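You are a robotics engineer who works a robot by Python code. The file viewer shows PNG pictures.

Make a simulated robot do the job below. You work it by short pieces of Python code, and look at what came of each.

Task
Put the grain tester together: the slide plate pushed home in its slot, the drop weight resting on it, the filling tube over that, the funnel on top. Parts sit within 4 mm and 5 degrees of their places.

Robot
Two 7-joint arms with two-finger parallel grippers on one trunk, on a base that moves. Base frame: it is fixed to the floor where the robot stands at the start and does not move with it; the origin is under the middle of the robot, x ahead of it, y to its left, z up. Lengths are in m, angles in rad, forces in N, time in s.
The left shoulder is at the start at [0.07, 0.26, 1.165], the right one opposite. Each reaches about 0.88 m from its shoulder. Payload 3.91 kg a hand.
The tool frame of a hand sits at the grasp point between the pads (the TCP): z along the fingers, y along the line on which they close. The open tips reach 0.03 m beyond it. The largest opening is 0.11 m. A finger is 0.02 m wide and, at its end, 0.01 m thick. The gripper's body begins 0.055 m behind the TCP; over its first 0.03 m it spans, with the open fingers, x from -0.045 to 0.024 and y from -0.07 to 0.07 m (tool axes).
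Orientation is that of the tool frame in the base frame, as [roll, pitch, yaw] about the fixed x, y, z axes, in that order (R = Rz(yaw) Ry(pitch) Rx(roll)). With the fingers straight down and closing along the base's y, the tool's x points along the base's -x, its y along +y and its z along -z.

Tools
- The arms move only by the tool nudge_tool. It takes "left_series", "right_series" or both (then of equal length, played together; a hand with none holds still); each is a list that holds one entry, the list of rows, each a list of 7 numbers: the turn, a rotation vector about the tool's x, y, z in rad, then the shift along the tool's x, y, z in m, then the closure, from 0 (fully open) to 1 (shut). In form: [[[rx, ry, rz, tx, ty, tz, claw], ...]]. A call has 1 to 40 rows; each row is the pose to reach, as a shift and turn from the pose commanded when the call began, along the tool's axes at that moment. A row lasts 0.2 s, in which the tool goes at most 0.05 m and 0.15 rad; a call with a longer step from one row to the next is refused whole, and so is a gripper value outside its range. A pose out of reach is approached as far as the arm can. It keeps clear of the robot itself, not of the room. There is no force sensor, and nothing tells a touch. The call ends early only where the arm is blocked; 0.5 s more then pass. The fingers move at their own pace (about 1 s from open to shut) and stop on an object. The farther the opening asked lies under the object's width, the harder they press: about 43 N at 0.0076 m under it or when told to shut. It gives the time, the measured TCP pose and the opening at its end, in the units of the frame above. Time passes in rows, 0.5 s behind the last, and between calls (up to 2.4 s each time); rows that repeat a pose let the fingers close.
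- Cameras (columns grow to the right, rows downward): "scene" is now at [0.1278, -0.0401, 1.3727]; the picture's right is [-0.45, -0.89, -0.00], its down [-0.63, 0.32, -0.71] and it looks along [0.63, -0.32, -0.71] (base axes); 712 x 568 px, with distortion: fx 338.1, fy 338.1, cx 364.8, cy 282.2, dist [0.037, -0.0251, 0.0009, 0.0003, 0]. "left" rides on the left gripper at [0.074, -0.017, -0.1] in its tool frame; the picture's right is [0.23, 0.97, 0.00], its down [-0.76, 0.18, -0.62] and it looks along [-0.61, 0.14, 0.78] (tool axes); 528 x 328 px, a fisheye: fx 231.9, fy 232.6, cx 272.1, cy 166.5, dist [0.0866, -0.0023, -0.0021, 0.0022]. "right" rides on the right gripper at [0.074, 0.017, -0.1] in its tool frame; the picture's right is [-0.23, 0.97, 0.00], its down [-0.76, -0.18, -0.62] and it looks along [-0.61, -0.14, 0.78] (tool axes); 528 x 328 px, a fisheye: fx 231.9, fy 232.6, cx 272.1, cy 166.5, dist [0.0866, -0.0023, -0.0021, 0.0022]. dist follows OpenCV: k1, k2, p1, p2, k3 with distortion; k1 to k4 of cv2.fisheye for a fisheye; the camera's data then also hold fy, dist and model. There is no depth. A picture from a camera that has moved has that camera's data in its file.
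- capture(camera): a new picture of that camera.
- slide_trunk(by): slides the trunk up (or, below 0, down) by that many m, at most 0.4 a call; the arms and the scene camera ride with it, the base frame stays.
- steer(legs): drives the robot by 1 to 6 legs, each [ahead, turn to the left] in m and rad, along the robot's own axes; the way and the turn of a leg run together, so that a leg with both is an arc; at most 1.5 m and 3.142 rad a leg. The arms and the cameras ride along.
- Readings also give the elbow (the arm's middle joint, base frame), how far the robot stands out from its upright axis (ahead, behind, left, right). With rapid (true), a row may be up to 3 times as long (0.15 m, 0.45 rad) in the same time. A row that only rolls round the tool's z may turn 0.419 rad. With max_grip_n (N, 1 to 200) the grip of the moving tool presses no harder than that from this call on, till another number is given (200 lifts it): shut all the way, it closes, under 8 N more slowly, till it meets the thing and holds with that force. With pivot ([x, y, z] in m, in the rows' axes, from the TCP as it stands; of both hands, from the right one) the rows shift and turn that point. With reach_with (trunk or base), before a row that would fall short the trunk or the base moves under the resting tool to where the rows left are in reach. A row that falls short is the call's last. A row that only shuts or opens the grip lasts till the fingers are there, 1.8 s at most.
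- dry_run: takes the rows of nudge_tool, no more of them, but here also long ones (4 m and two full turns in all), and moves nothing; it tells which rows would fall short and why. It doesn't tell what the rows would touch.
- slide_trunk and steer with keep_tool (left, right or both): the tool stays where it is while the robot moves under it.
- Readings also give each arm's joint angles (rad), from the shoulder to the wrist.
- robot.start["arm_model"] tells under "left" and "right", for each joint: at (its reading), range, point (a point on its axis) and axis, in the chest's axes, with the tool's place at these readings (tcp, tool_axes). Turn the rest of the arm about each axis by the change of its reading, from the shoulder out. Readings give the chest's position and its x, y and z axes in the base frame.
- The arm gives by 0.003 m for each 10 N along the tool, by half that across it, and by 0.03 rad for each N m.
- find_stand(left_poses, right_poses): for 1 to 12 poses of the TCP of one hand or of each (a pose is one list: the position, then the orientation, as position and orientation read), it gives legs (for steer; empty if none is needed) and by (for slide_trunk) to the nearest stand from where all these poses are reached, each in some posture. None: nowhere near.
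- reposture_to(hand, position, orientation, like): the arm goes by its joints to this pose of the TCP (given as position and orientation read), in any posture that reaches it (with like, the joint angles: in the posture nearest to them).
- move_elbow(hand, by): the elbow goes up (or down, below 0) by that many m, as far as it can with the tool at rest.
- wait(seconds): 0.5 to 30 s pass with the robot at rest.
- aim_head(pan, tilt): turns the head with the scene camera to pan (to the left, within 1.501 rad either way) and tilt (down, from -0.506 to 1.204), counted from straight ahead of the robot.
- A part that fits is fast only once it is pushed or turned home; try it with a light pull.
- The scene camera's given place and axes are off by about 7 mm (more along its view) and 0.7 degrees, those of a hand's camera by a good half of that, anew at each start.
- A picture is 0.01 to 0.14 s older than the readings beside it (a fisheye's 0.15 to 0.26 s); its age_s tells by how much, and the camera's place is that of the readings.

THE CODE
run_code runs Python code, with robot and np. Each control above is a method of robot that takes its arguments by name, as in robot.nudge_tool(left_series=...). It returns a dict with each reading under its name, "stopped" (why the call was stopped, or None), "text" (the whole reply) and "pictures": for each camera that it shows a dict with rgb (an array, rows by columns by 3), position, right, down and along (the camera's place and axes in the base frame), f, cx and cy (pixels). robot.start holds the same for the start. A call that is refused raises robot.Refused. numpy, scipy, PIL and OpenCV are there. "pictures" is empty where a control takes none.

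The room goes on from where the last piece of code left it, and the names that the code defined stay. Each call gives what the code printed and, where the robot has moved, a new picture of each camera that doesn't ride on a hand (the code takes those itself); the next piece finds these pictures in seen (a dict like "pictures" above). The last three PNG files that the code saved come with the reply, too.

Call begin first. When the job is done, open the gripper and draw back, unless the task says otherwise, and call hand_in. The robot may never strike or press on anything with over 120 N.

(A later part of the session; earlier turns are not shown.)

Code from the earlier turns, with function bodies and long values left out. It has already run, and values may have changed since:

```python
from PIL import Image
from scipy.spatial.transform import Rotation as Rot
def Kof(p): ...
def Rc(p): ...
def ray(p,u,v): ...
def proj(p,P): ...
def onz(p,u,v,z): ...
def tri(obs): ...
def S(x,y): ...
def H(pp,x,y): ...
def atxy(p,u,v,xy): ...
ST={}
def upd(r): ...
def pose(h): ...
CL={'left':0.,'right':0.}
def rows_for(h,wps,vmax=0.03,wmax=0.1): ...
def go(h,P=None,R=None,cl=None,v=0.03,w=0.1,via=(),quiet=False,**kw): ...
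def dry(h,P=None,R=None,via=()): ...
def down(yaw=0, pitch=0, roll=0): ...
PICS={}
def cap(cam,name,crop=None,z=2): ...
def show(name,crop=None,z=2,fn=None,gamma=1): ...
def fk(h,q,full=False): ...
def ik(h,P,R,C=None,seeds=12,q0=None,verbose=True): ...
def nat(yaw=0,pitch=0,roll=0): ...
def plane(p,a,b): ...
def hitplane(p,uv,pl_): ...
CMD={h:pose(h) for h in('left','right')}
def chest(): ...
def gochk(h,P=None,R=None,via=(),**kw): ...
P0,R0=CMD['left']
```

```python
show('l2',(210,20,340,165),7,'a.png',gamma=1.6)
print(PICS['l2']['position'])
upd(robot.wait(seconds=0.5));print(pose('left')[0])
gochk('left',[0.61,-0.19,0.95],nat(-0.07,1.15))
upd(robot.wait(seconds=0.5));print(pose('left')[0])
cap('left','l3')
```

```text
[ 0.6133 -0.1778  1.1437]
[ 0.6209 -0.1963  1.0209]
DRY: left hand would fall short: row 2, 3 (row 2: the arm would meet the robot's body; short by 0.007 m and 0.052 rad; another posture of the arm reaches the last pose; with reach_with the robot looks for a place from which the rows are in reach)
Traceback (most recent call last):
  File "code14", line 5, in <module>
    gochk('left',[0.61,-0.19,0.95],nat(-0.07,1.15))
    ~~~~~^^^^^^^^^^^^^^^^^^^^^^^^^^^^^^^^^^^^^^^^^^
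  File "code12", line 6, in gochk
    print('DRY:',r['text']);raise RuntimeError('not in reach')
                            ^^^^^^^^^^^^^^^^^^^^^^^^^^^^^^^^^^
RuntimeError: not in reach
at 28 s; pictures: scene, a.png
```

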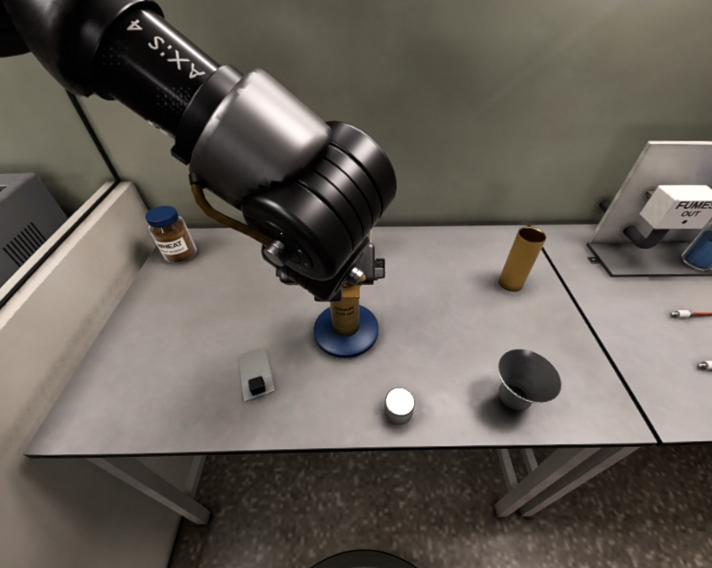

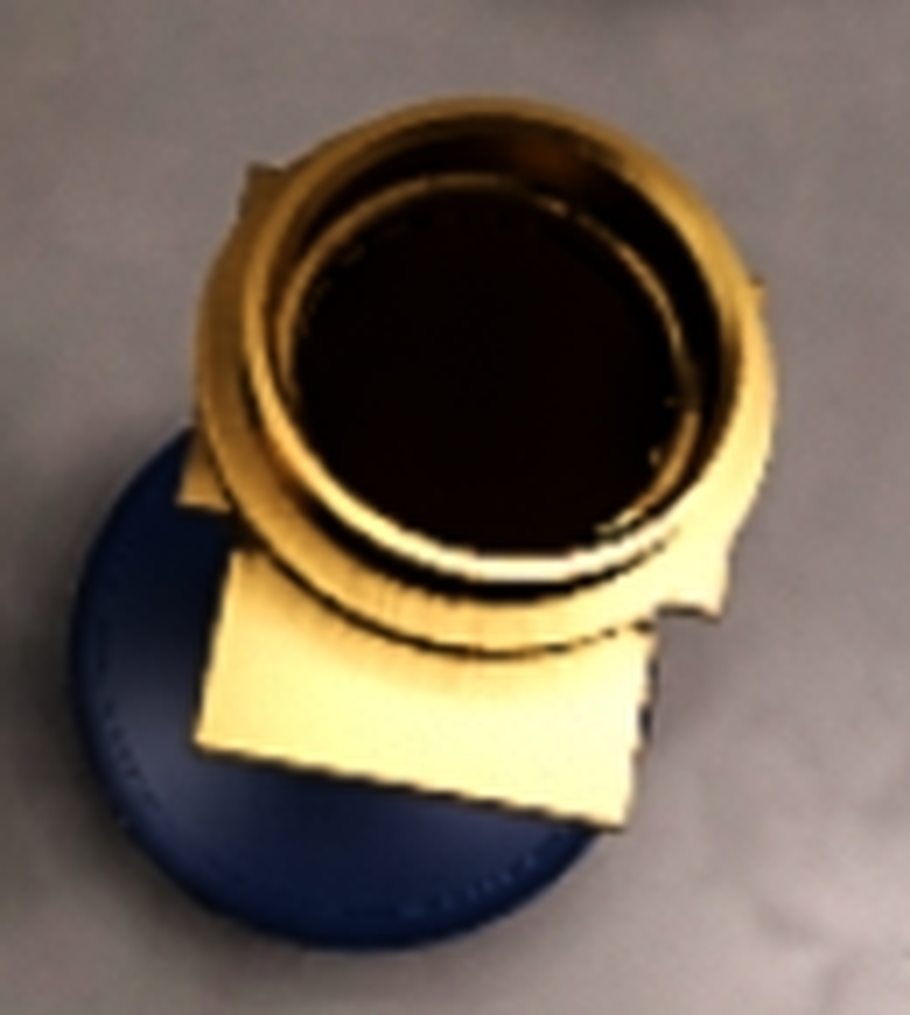

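```python
gochk('left',[0.67,-0.19,1.03],nat(-0.07,0.2))
cap('left','l3')
gochk('left',[0.63,-0.12,0.99],nat(-0.7,0.8))
cap('left','l4')
gochk('left',[0.57,-0.03,0.83],nat(0.1,0.4),via=[([0.57,-0.05,0.98],nat(-0.3,0.5))])
cap('left','l5')
for nm,h,P,R in [('side','right',[0.62,-0.27,0.90],nat(0.6,1.5)),('side','right',[0.66,-0.31,0.90],nat(1.1,1.5))]:
    print(nm);ik(h,P,R,seeds=6)
```

```text
left at [ 0.6709 -0.1897  1.0303] err [0.0009 0.0003 0.0003] rot err [-0.0016  0.0001 -0.0023] open 0.1098 t 29.7
   q [2.131, 0.096, -2.019, 1.681, -1.126, 0.311, 0.019] elbow [0.5358, 0.0304, 1.3545]
left at [ 0.6297 -0.1168  0.9895] err [-0.0003  0.0032 -0.0005] rot err [ 0.0013 -0.0024 -0.0004] open 0.1098 t 32.0
   q [1.969, 0.616, -2.042, 2.353, -0.74, -0.616, -0.639] elbow [0.5282, 0.2213, 1.2779]
left at [ 0.5711 -0.0289  0.83  ] err [0.0011 0.0011 0.    ] rot err [-0.0016  0.0008  0.0004] open 0.1098 t 34.8
   q [1.761, 0.323, -2.286, 2.297, -1.143, -0.621, 0.525] elbow [0.5801, 0.1174, 1.2178]
side
   right [ 0.68  0.56 -1.5   2.08  0.63 -0.55 -2.58] margin 0.42 elbow [ 0.36 -0.66  0.91]
side
   right [ 0.89  0.73 -1.4   1.79  0.02  0.16 -2.14] margin 0.73 elbow [ 0.38 -0.71  0.98]
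at 35 s; pictures: scene, l3.png, l4.png, l5.png
```

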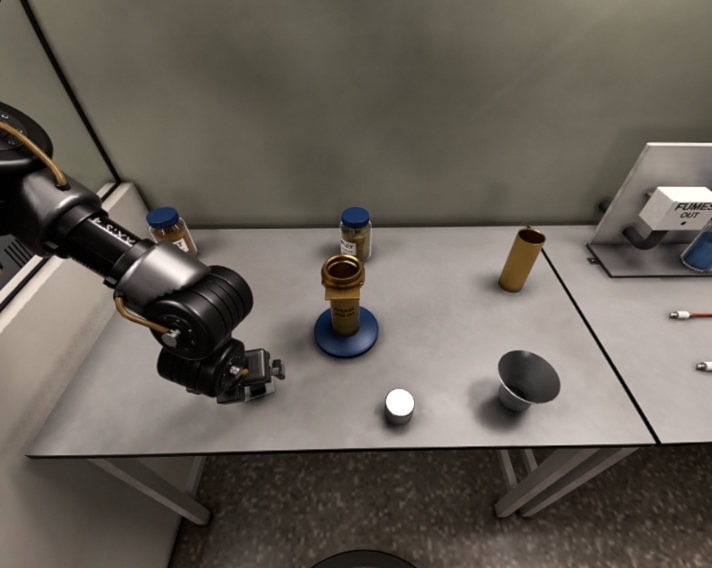

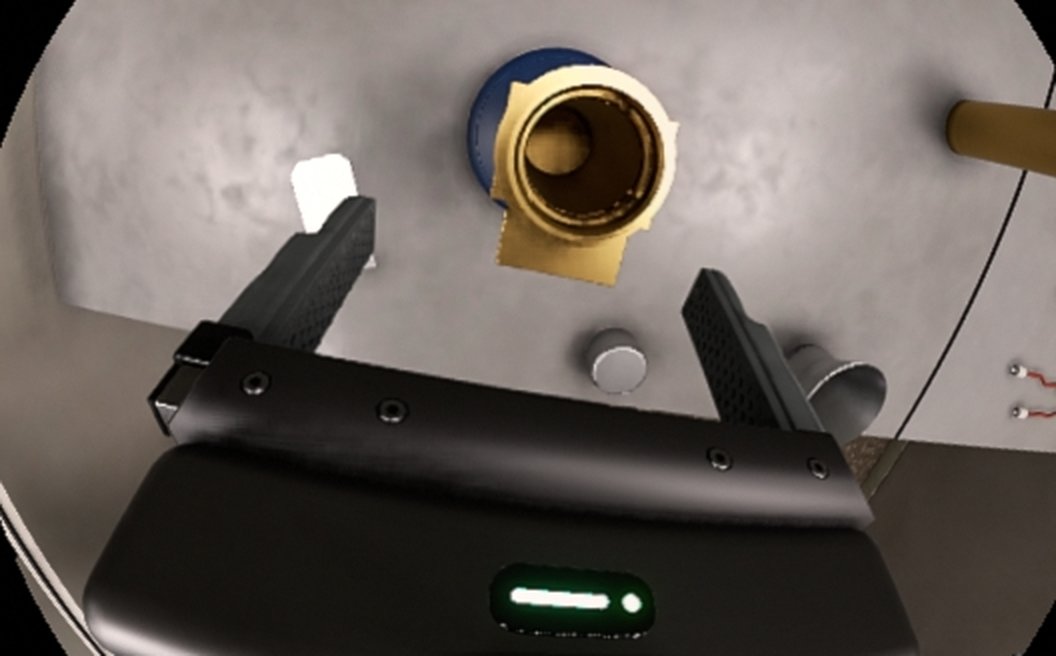

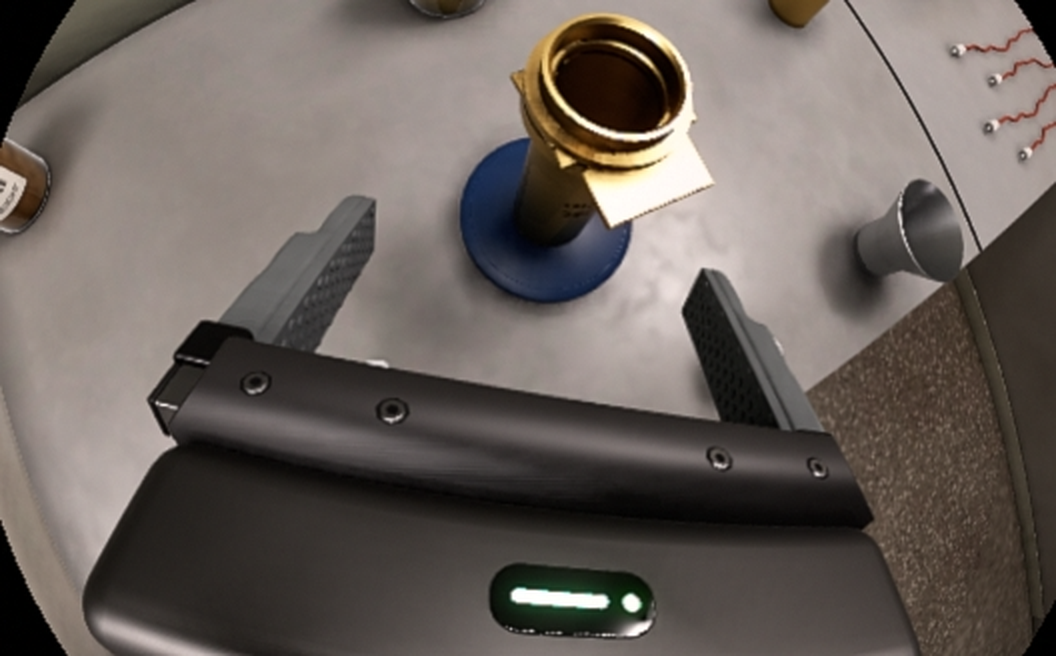

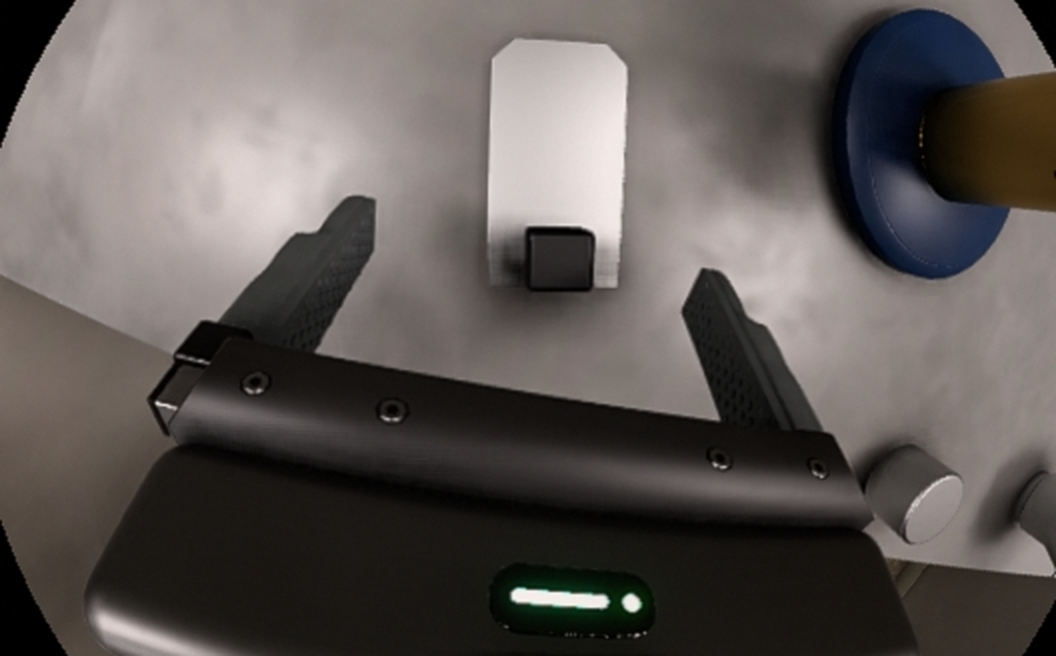

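```python
gochk('left',[0.60,-0.02,0.82],nat(-0.4,0.3,0.0))
cap('left','l6')
gochk('left',[0.585,-0.04,0.82],nat(0.3,0.0,0.0))
cap('left','l7')
qs=ik('right',[0.56,-0.46,1.06],nat(0.8,1.4),seeds=3,q0=[0.89,0.73,-1.4,1.79,0.02,0.16,-2.14])
def repost(h,P,R,like):
    r=upd(robot.reposture_to(hand=h,position=list(map(float,P)),orientation=list(map(float,R.as_euler('xyz'))),like=list(map(float,like))))
    CMD[h]=pose(h);print(r['stopped'],CMD[h][0],ST[h+'_joint angles'],ST[h+'_elbow'])
repost('right',[0.56,-0.46,1.06],nat(0.8,1.4),qs[0])
cap('right','r2')
```

```text
left at [ 0.6012 -0.0165  0.8188] err [ 0.0012  0.0035 -0.0012] rot err [ 0.0002 -0.0034 -0.0025] open 0.1098 t 36.4
   q [1.689, 0.614, -2.14, 2.161, -0.96, -0.463, -0.457] elbow [0.5488, 0.2192, 1.1878]
left at [ 0.5841 -0.0391  0.8207] err [-0.0009  0.0009  0.0007] rot err [ 0.0028 -0.0002 -0.002 ] open 0.1098 t 38.6
   q [1.696, 0.466, -2.084, 2.005, -1.112, -0.086, 0.304] elbow [0.5693, 0.1687, 1.1938]
   right [ 0.7   1.3  -0.8   2.44 -0.25 -0.2  -1.74] margin 0.08 elbow [ 0.23 -0.83  1.08]
None [ 0.5617 -0.46    1.0585] [0.663, 1.281, -0.738, 2.435, -0.278, -0.202, -1.726] [0.2251, -0.8296, 1.0764]
at 43 s; pictures: scene, l6.png, l7.png, r2.png
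```

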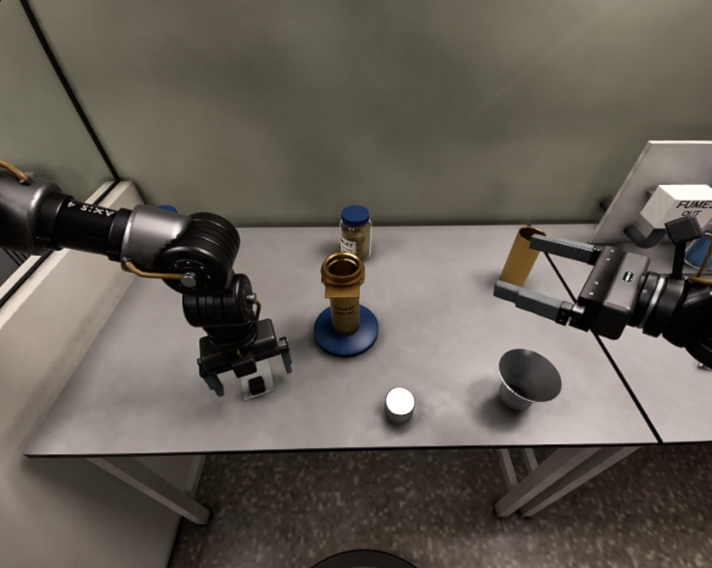

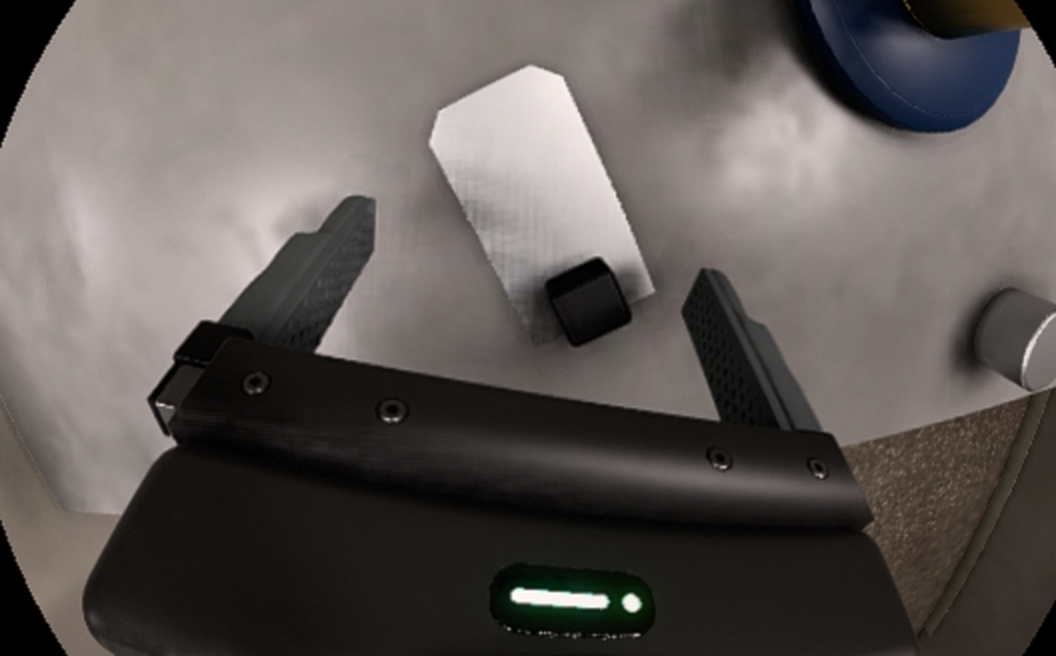

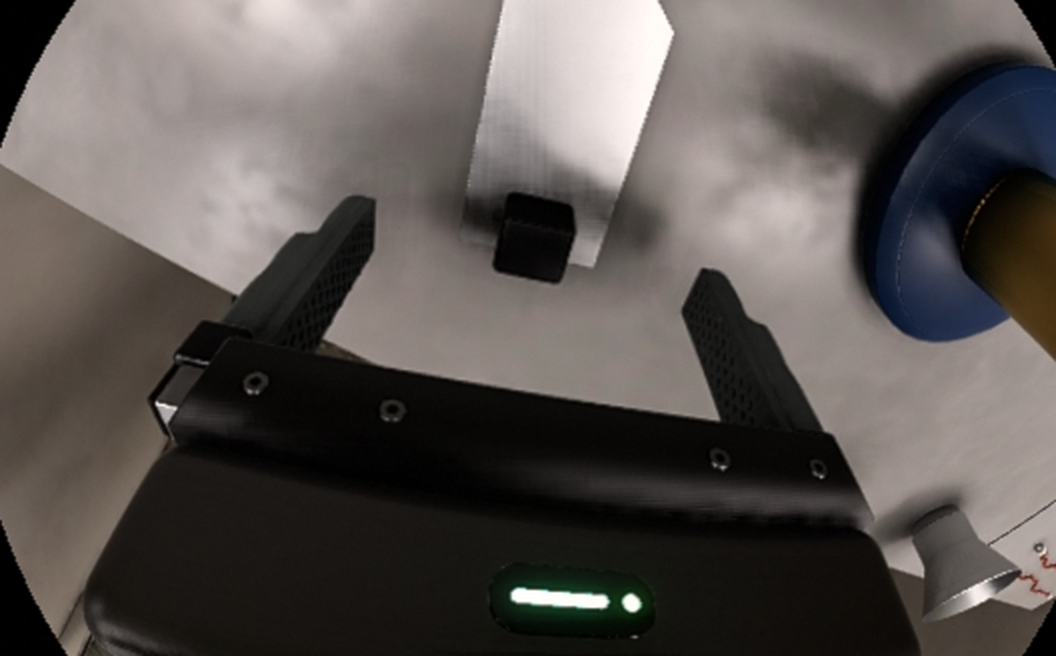

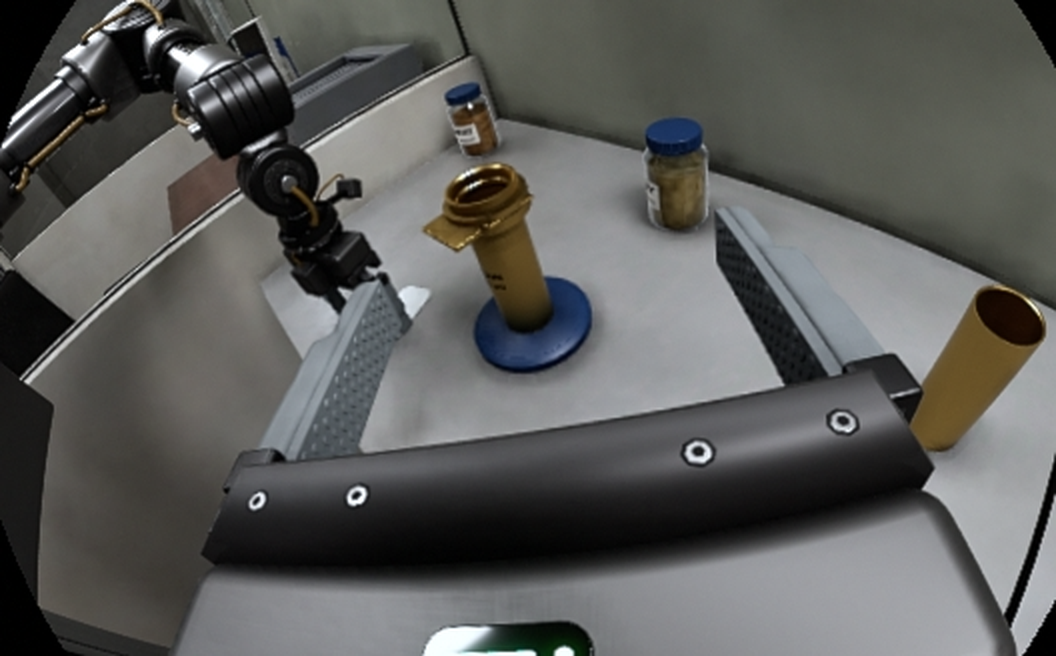

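```python
gochk('right',[0.665,-0.305,0.93],nat(1.2,1.45))
cap('right','r3')
gochk('right',[0.61,-0.245,0.92],nat(0.4,1.45))
cap('right','r4')
```

```text
right at [ 0.6622 -0.3067  0.9319] err [-0.0028 -0.0017  0.0019] rot err [ 0.0003 -0.002  -0.0045] open 0.11 t 45.3
   q [0.785, 0.668, -0.993, 1.798, -0.428, 0.169, -2.178] elbow [0.3765, -0.7016, 0.9557]
right at [ 0.61   -0.2466  0.9209] err [ 0.     -0.0016  0.0009] rot err [-0.0014 -0.0039 -0.0034] open 0.11 t 49.1
   q [0.902, 0.297, -1.92, 2.138, 1.457, -0.853, -3.016] elbow [0.4409, -0.574, 0.926]
at 49 s; pictures: scene, r3.png, r4.png
```

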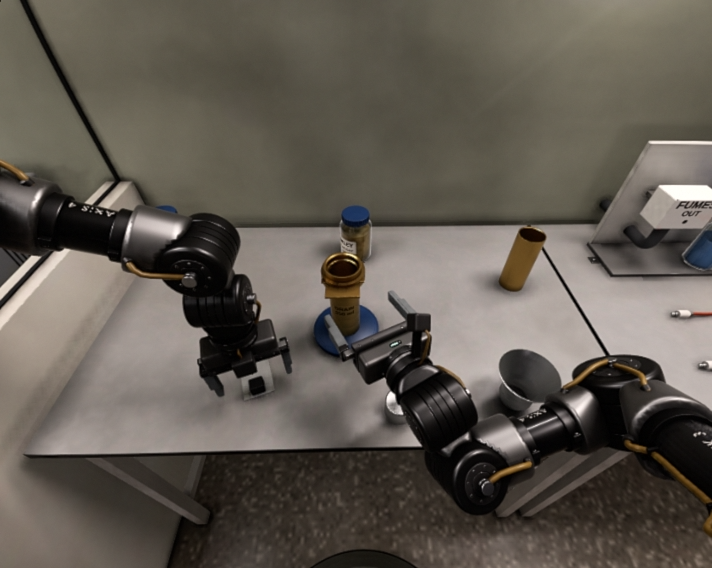

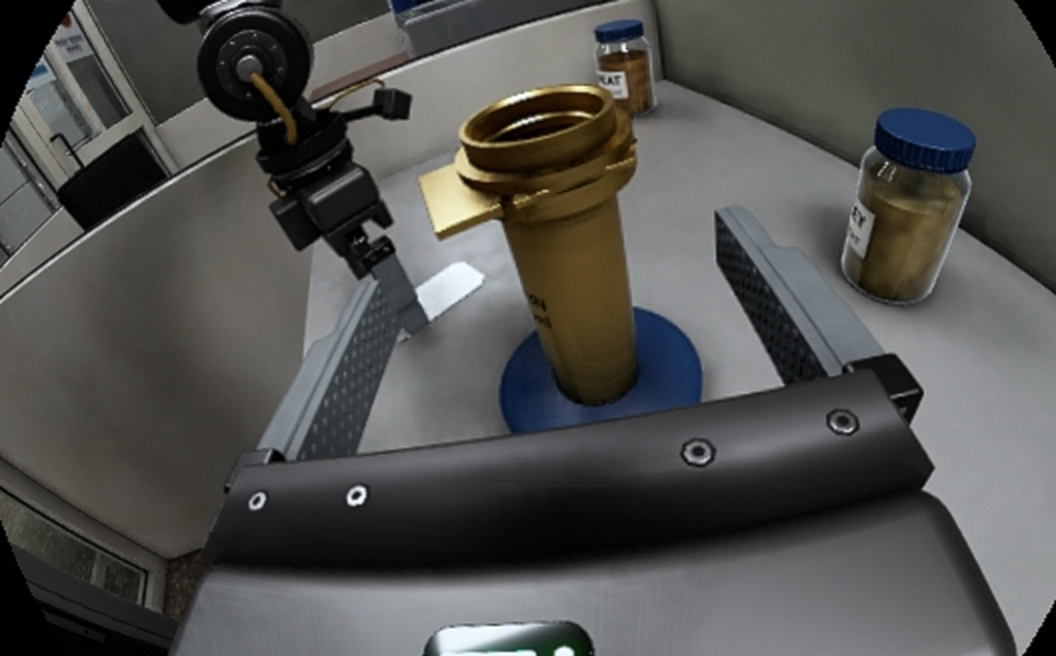

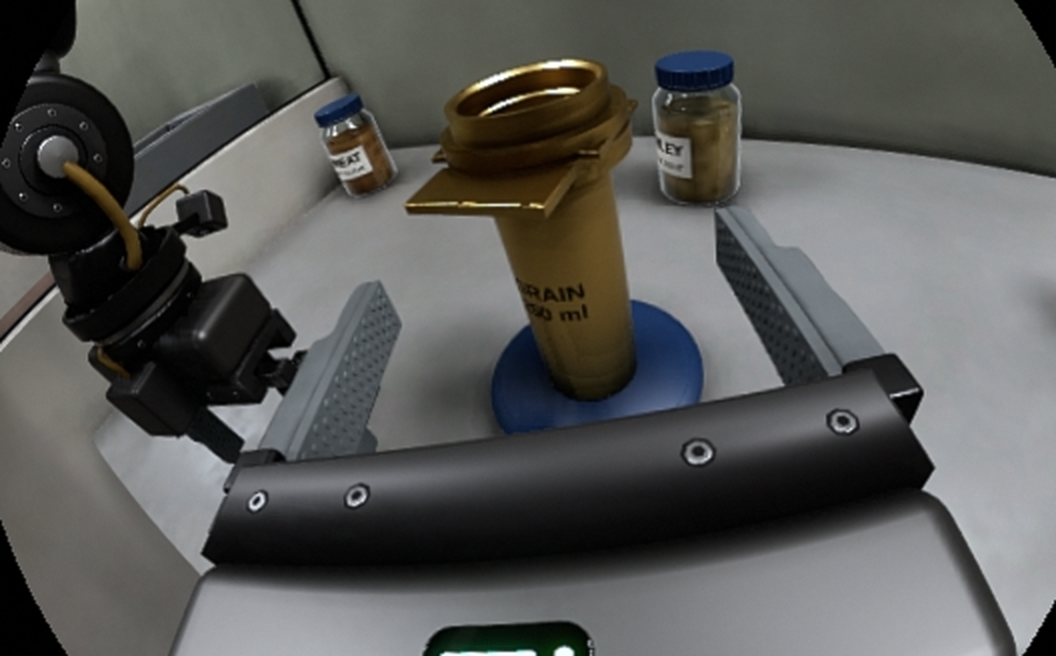

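```python
from PIL import ImageDraw
def zoom(name,crop,z=8,fn='a.png',gamma=1,pts=None,lines=None,grid=10):
    a=PICS[name]['rgb']
    if gamma!=1: a=(255*(a/255.)**gamma).astype(np.uint8)
    im=Image.fromarray(a).crop(crop);im=im.resize((im.width*z,im.height*z),Image.BICUBIC);d=ImageDraw.Draw(im)
    T=lambda u,v:((u-crop[0]+.5)*z,(v-crop[1]+.5)*z)
    if grid:
        for u in range(-(-crop[0]//grid)*grid,crop[2],grid):
            x=T(u,0)[0];d.line([(x,0),(x,8)],fill=(0,255,0));d.text((x+2,8),str(u),fill=(0,255,0))
        for v in range(-(-crop[1]//grid)*grid,crop[3],grid):
            y=T(0,v)[1];d.line([(0,y),(8,y)],fill=(0,255,0));d.text((10,y-4),str(v),fill=(0,255,0))
    if pts is not None:
        for u,v in pts:
            x,y=T(u,v);d.ellipse([x-2,y-2,x+2,y+2],fill=(255,0,0))
    if lines is not None:
        for L_ in lines: d.line([T(u,v) for u,v in L_],fill=(0,255,255))
    if fn: im.save(fn)
    return im
zoom('r4',(195,20,330,120),9,'a.png',gamma=0.7)
zoom('r3',(200,30,330,130),9,'b.png',gamma=0.7)
zoom('l4',(245,0,370,125),8,'c.png',gamma=1.2)
```

```text
at 49 s; pictures: a.png, b.png, c.png
```

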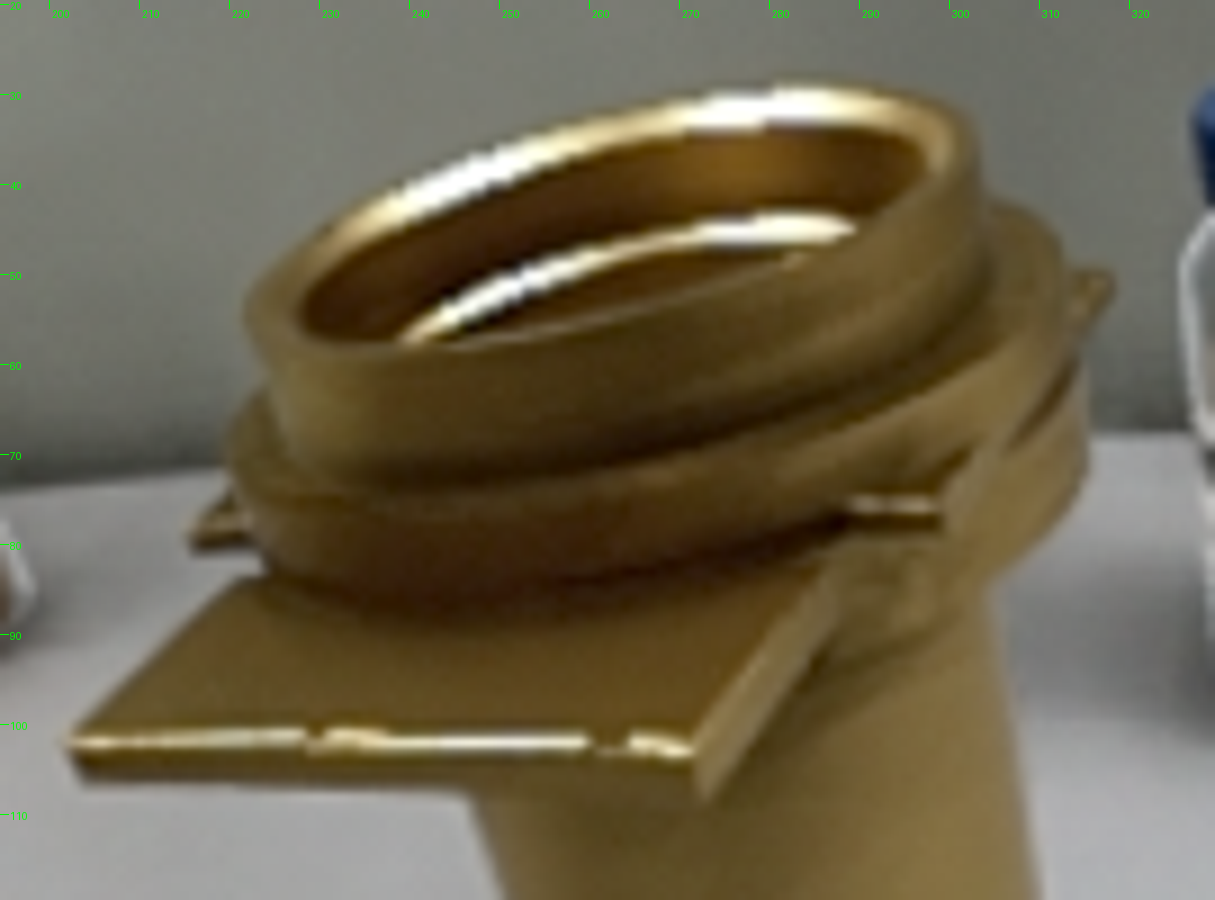

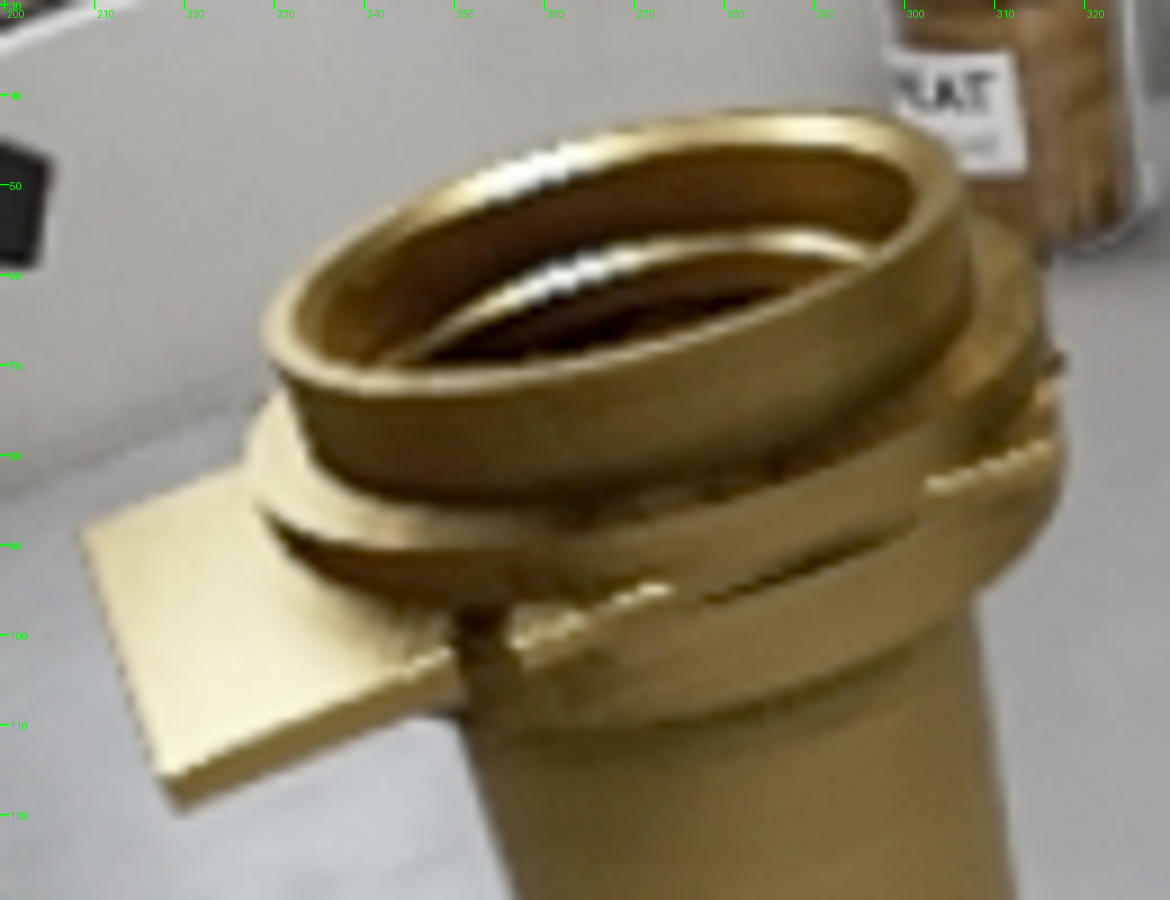

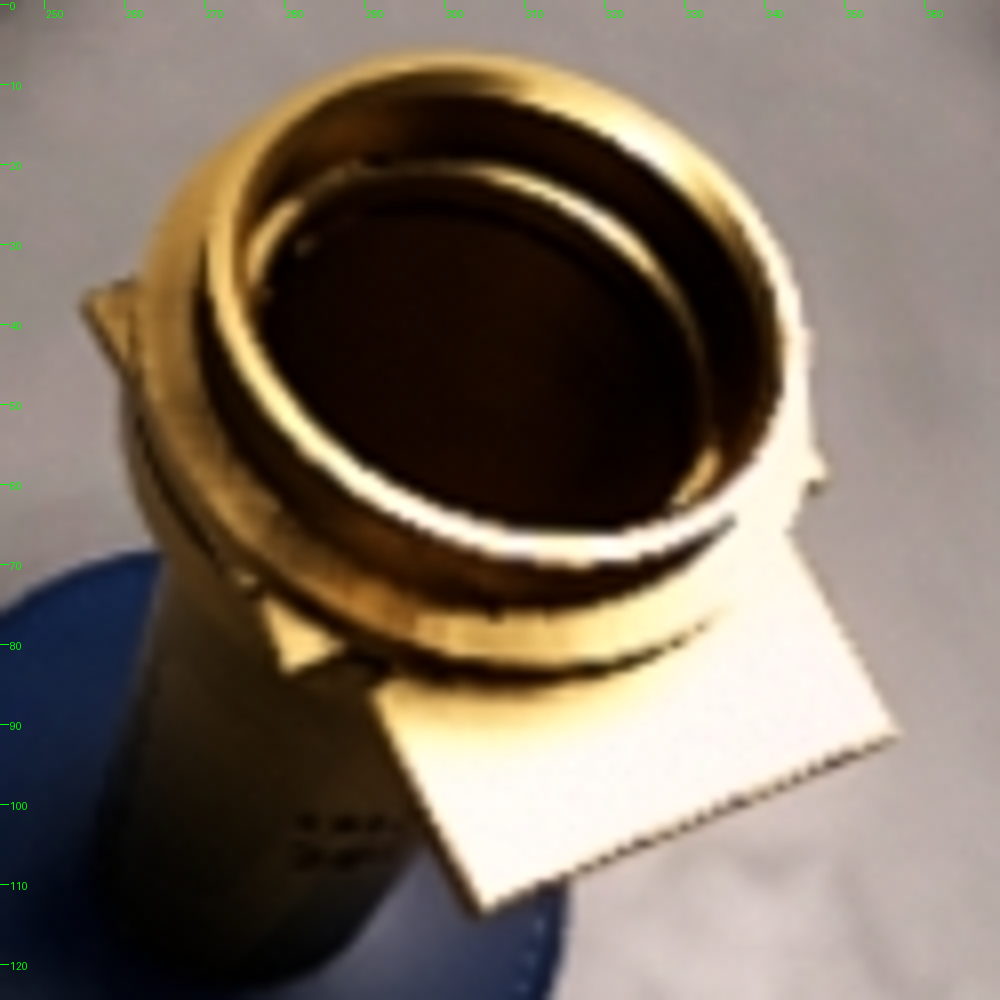

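```python
zoom('l3',(235,20,350,150),8,'a.png',gamma=1.2)
zoom('l5',(230,10,330,155),7,'b.png',gamma=0.8)
zoom('l6',(205,25,335,180),7,'c.png',gamma=0.7)
```

```text
at 49 s; pictures: a.png, b.png, c.png
```

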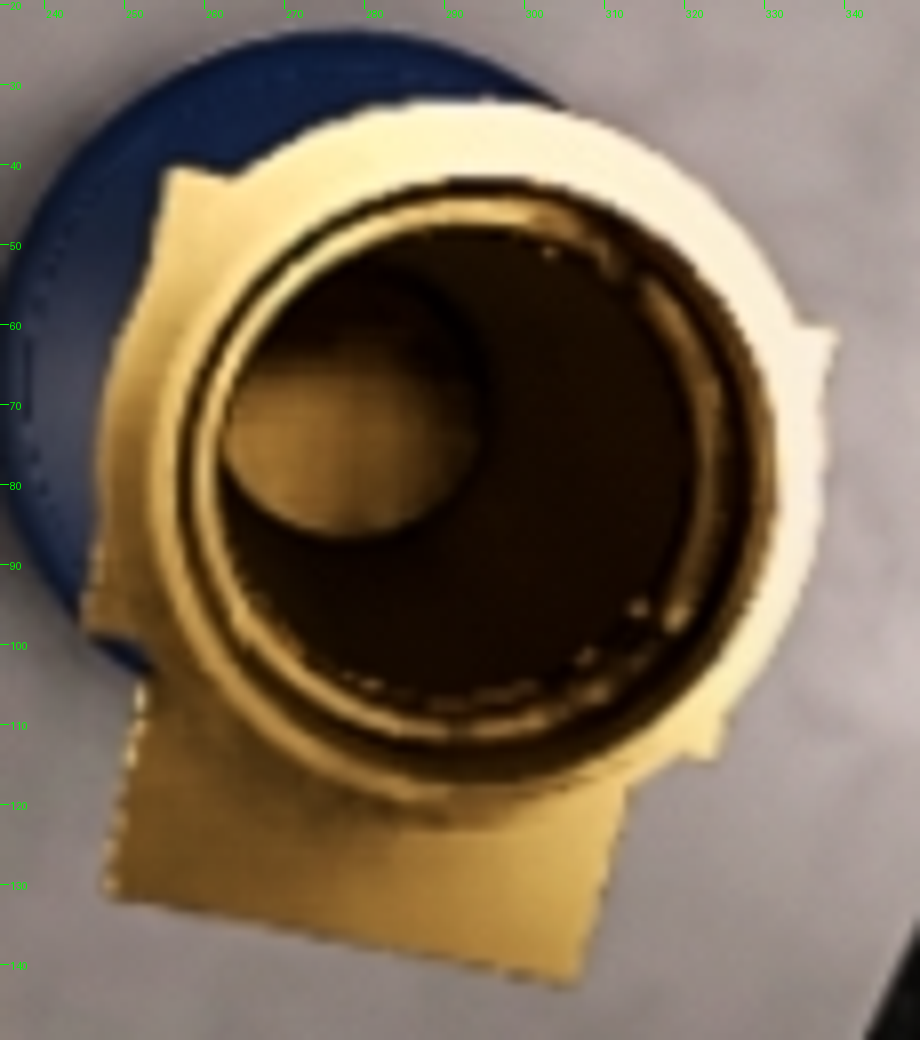

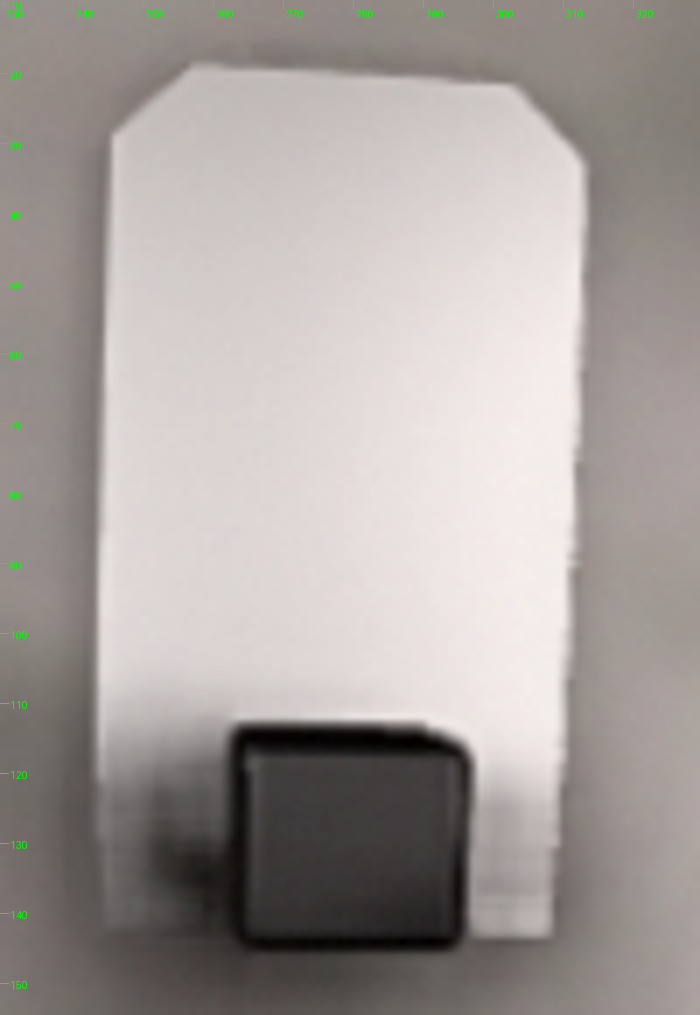

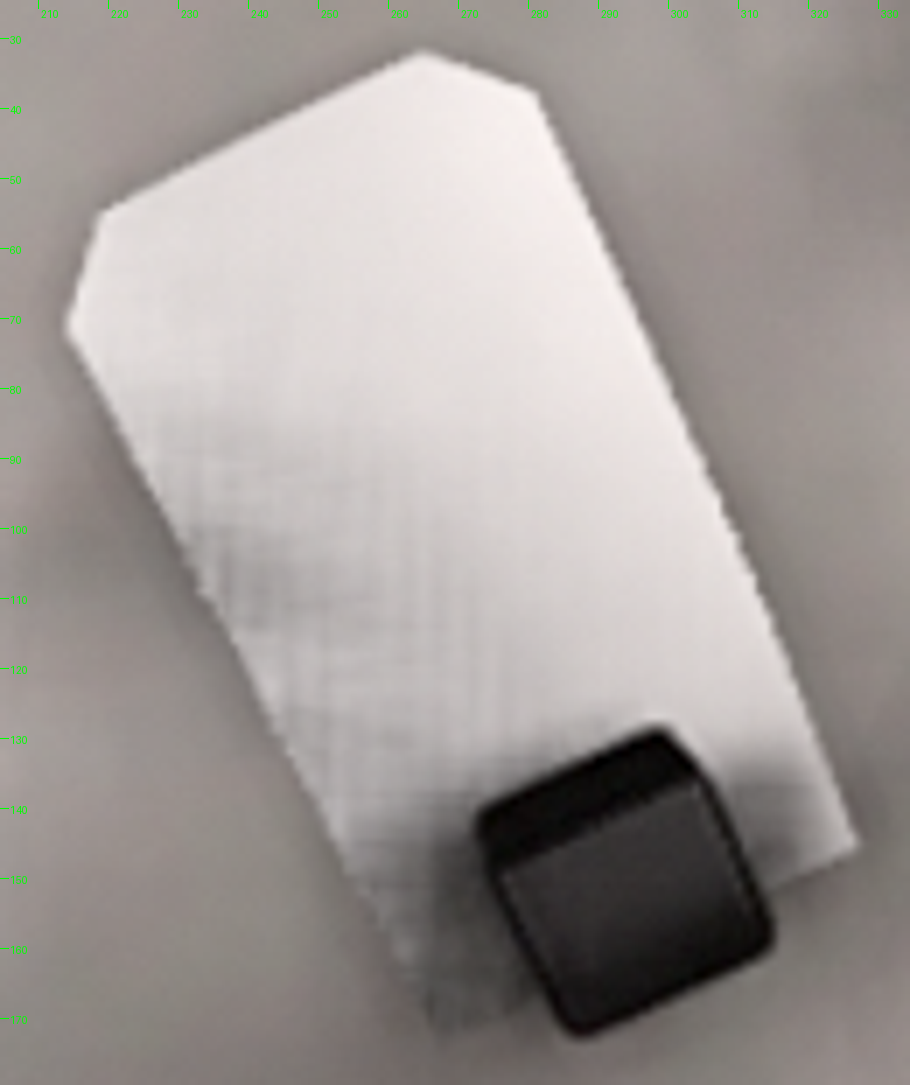

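```python
zoom('l7',(220,0,345,150),7,'a.png',gamma=0.55)
i1=zoom('l2',(140,85,200,165),9,None,gamma=0.7);i2=zoom('l2',(330,120,390,200),9,None,gamma=0.7)
def side(ims,fn):
    W=sum(i.width for i in ims);Hh=max(i.height for i in ims);o=Image.new('RGB',(W,Hh));x=0
    for i in ims:o.paste(i,(x,0));x+=i.width
    o.save(fn)
side([i1,i2],'b.png')
side([zoom('r3',(190,120,255,180),9,None),zoom('r2',(200,70,275,135),9,None)],'c.png')
```

```text
at 49 s; pictures: a.png, b.png, c.png
```

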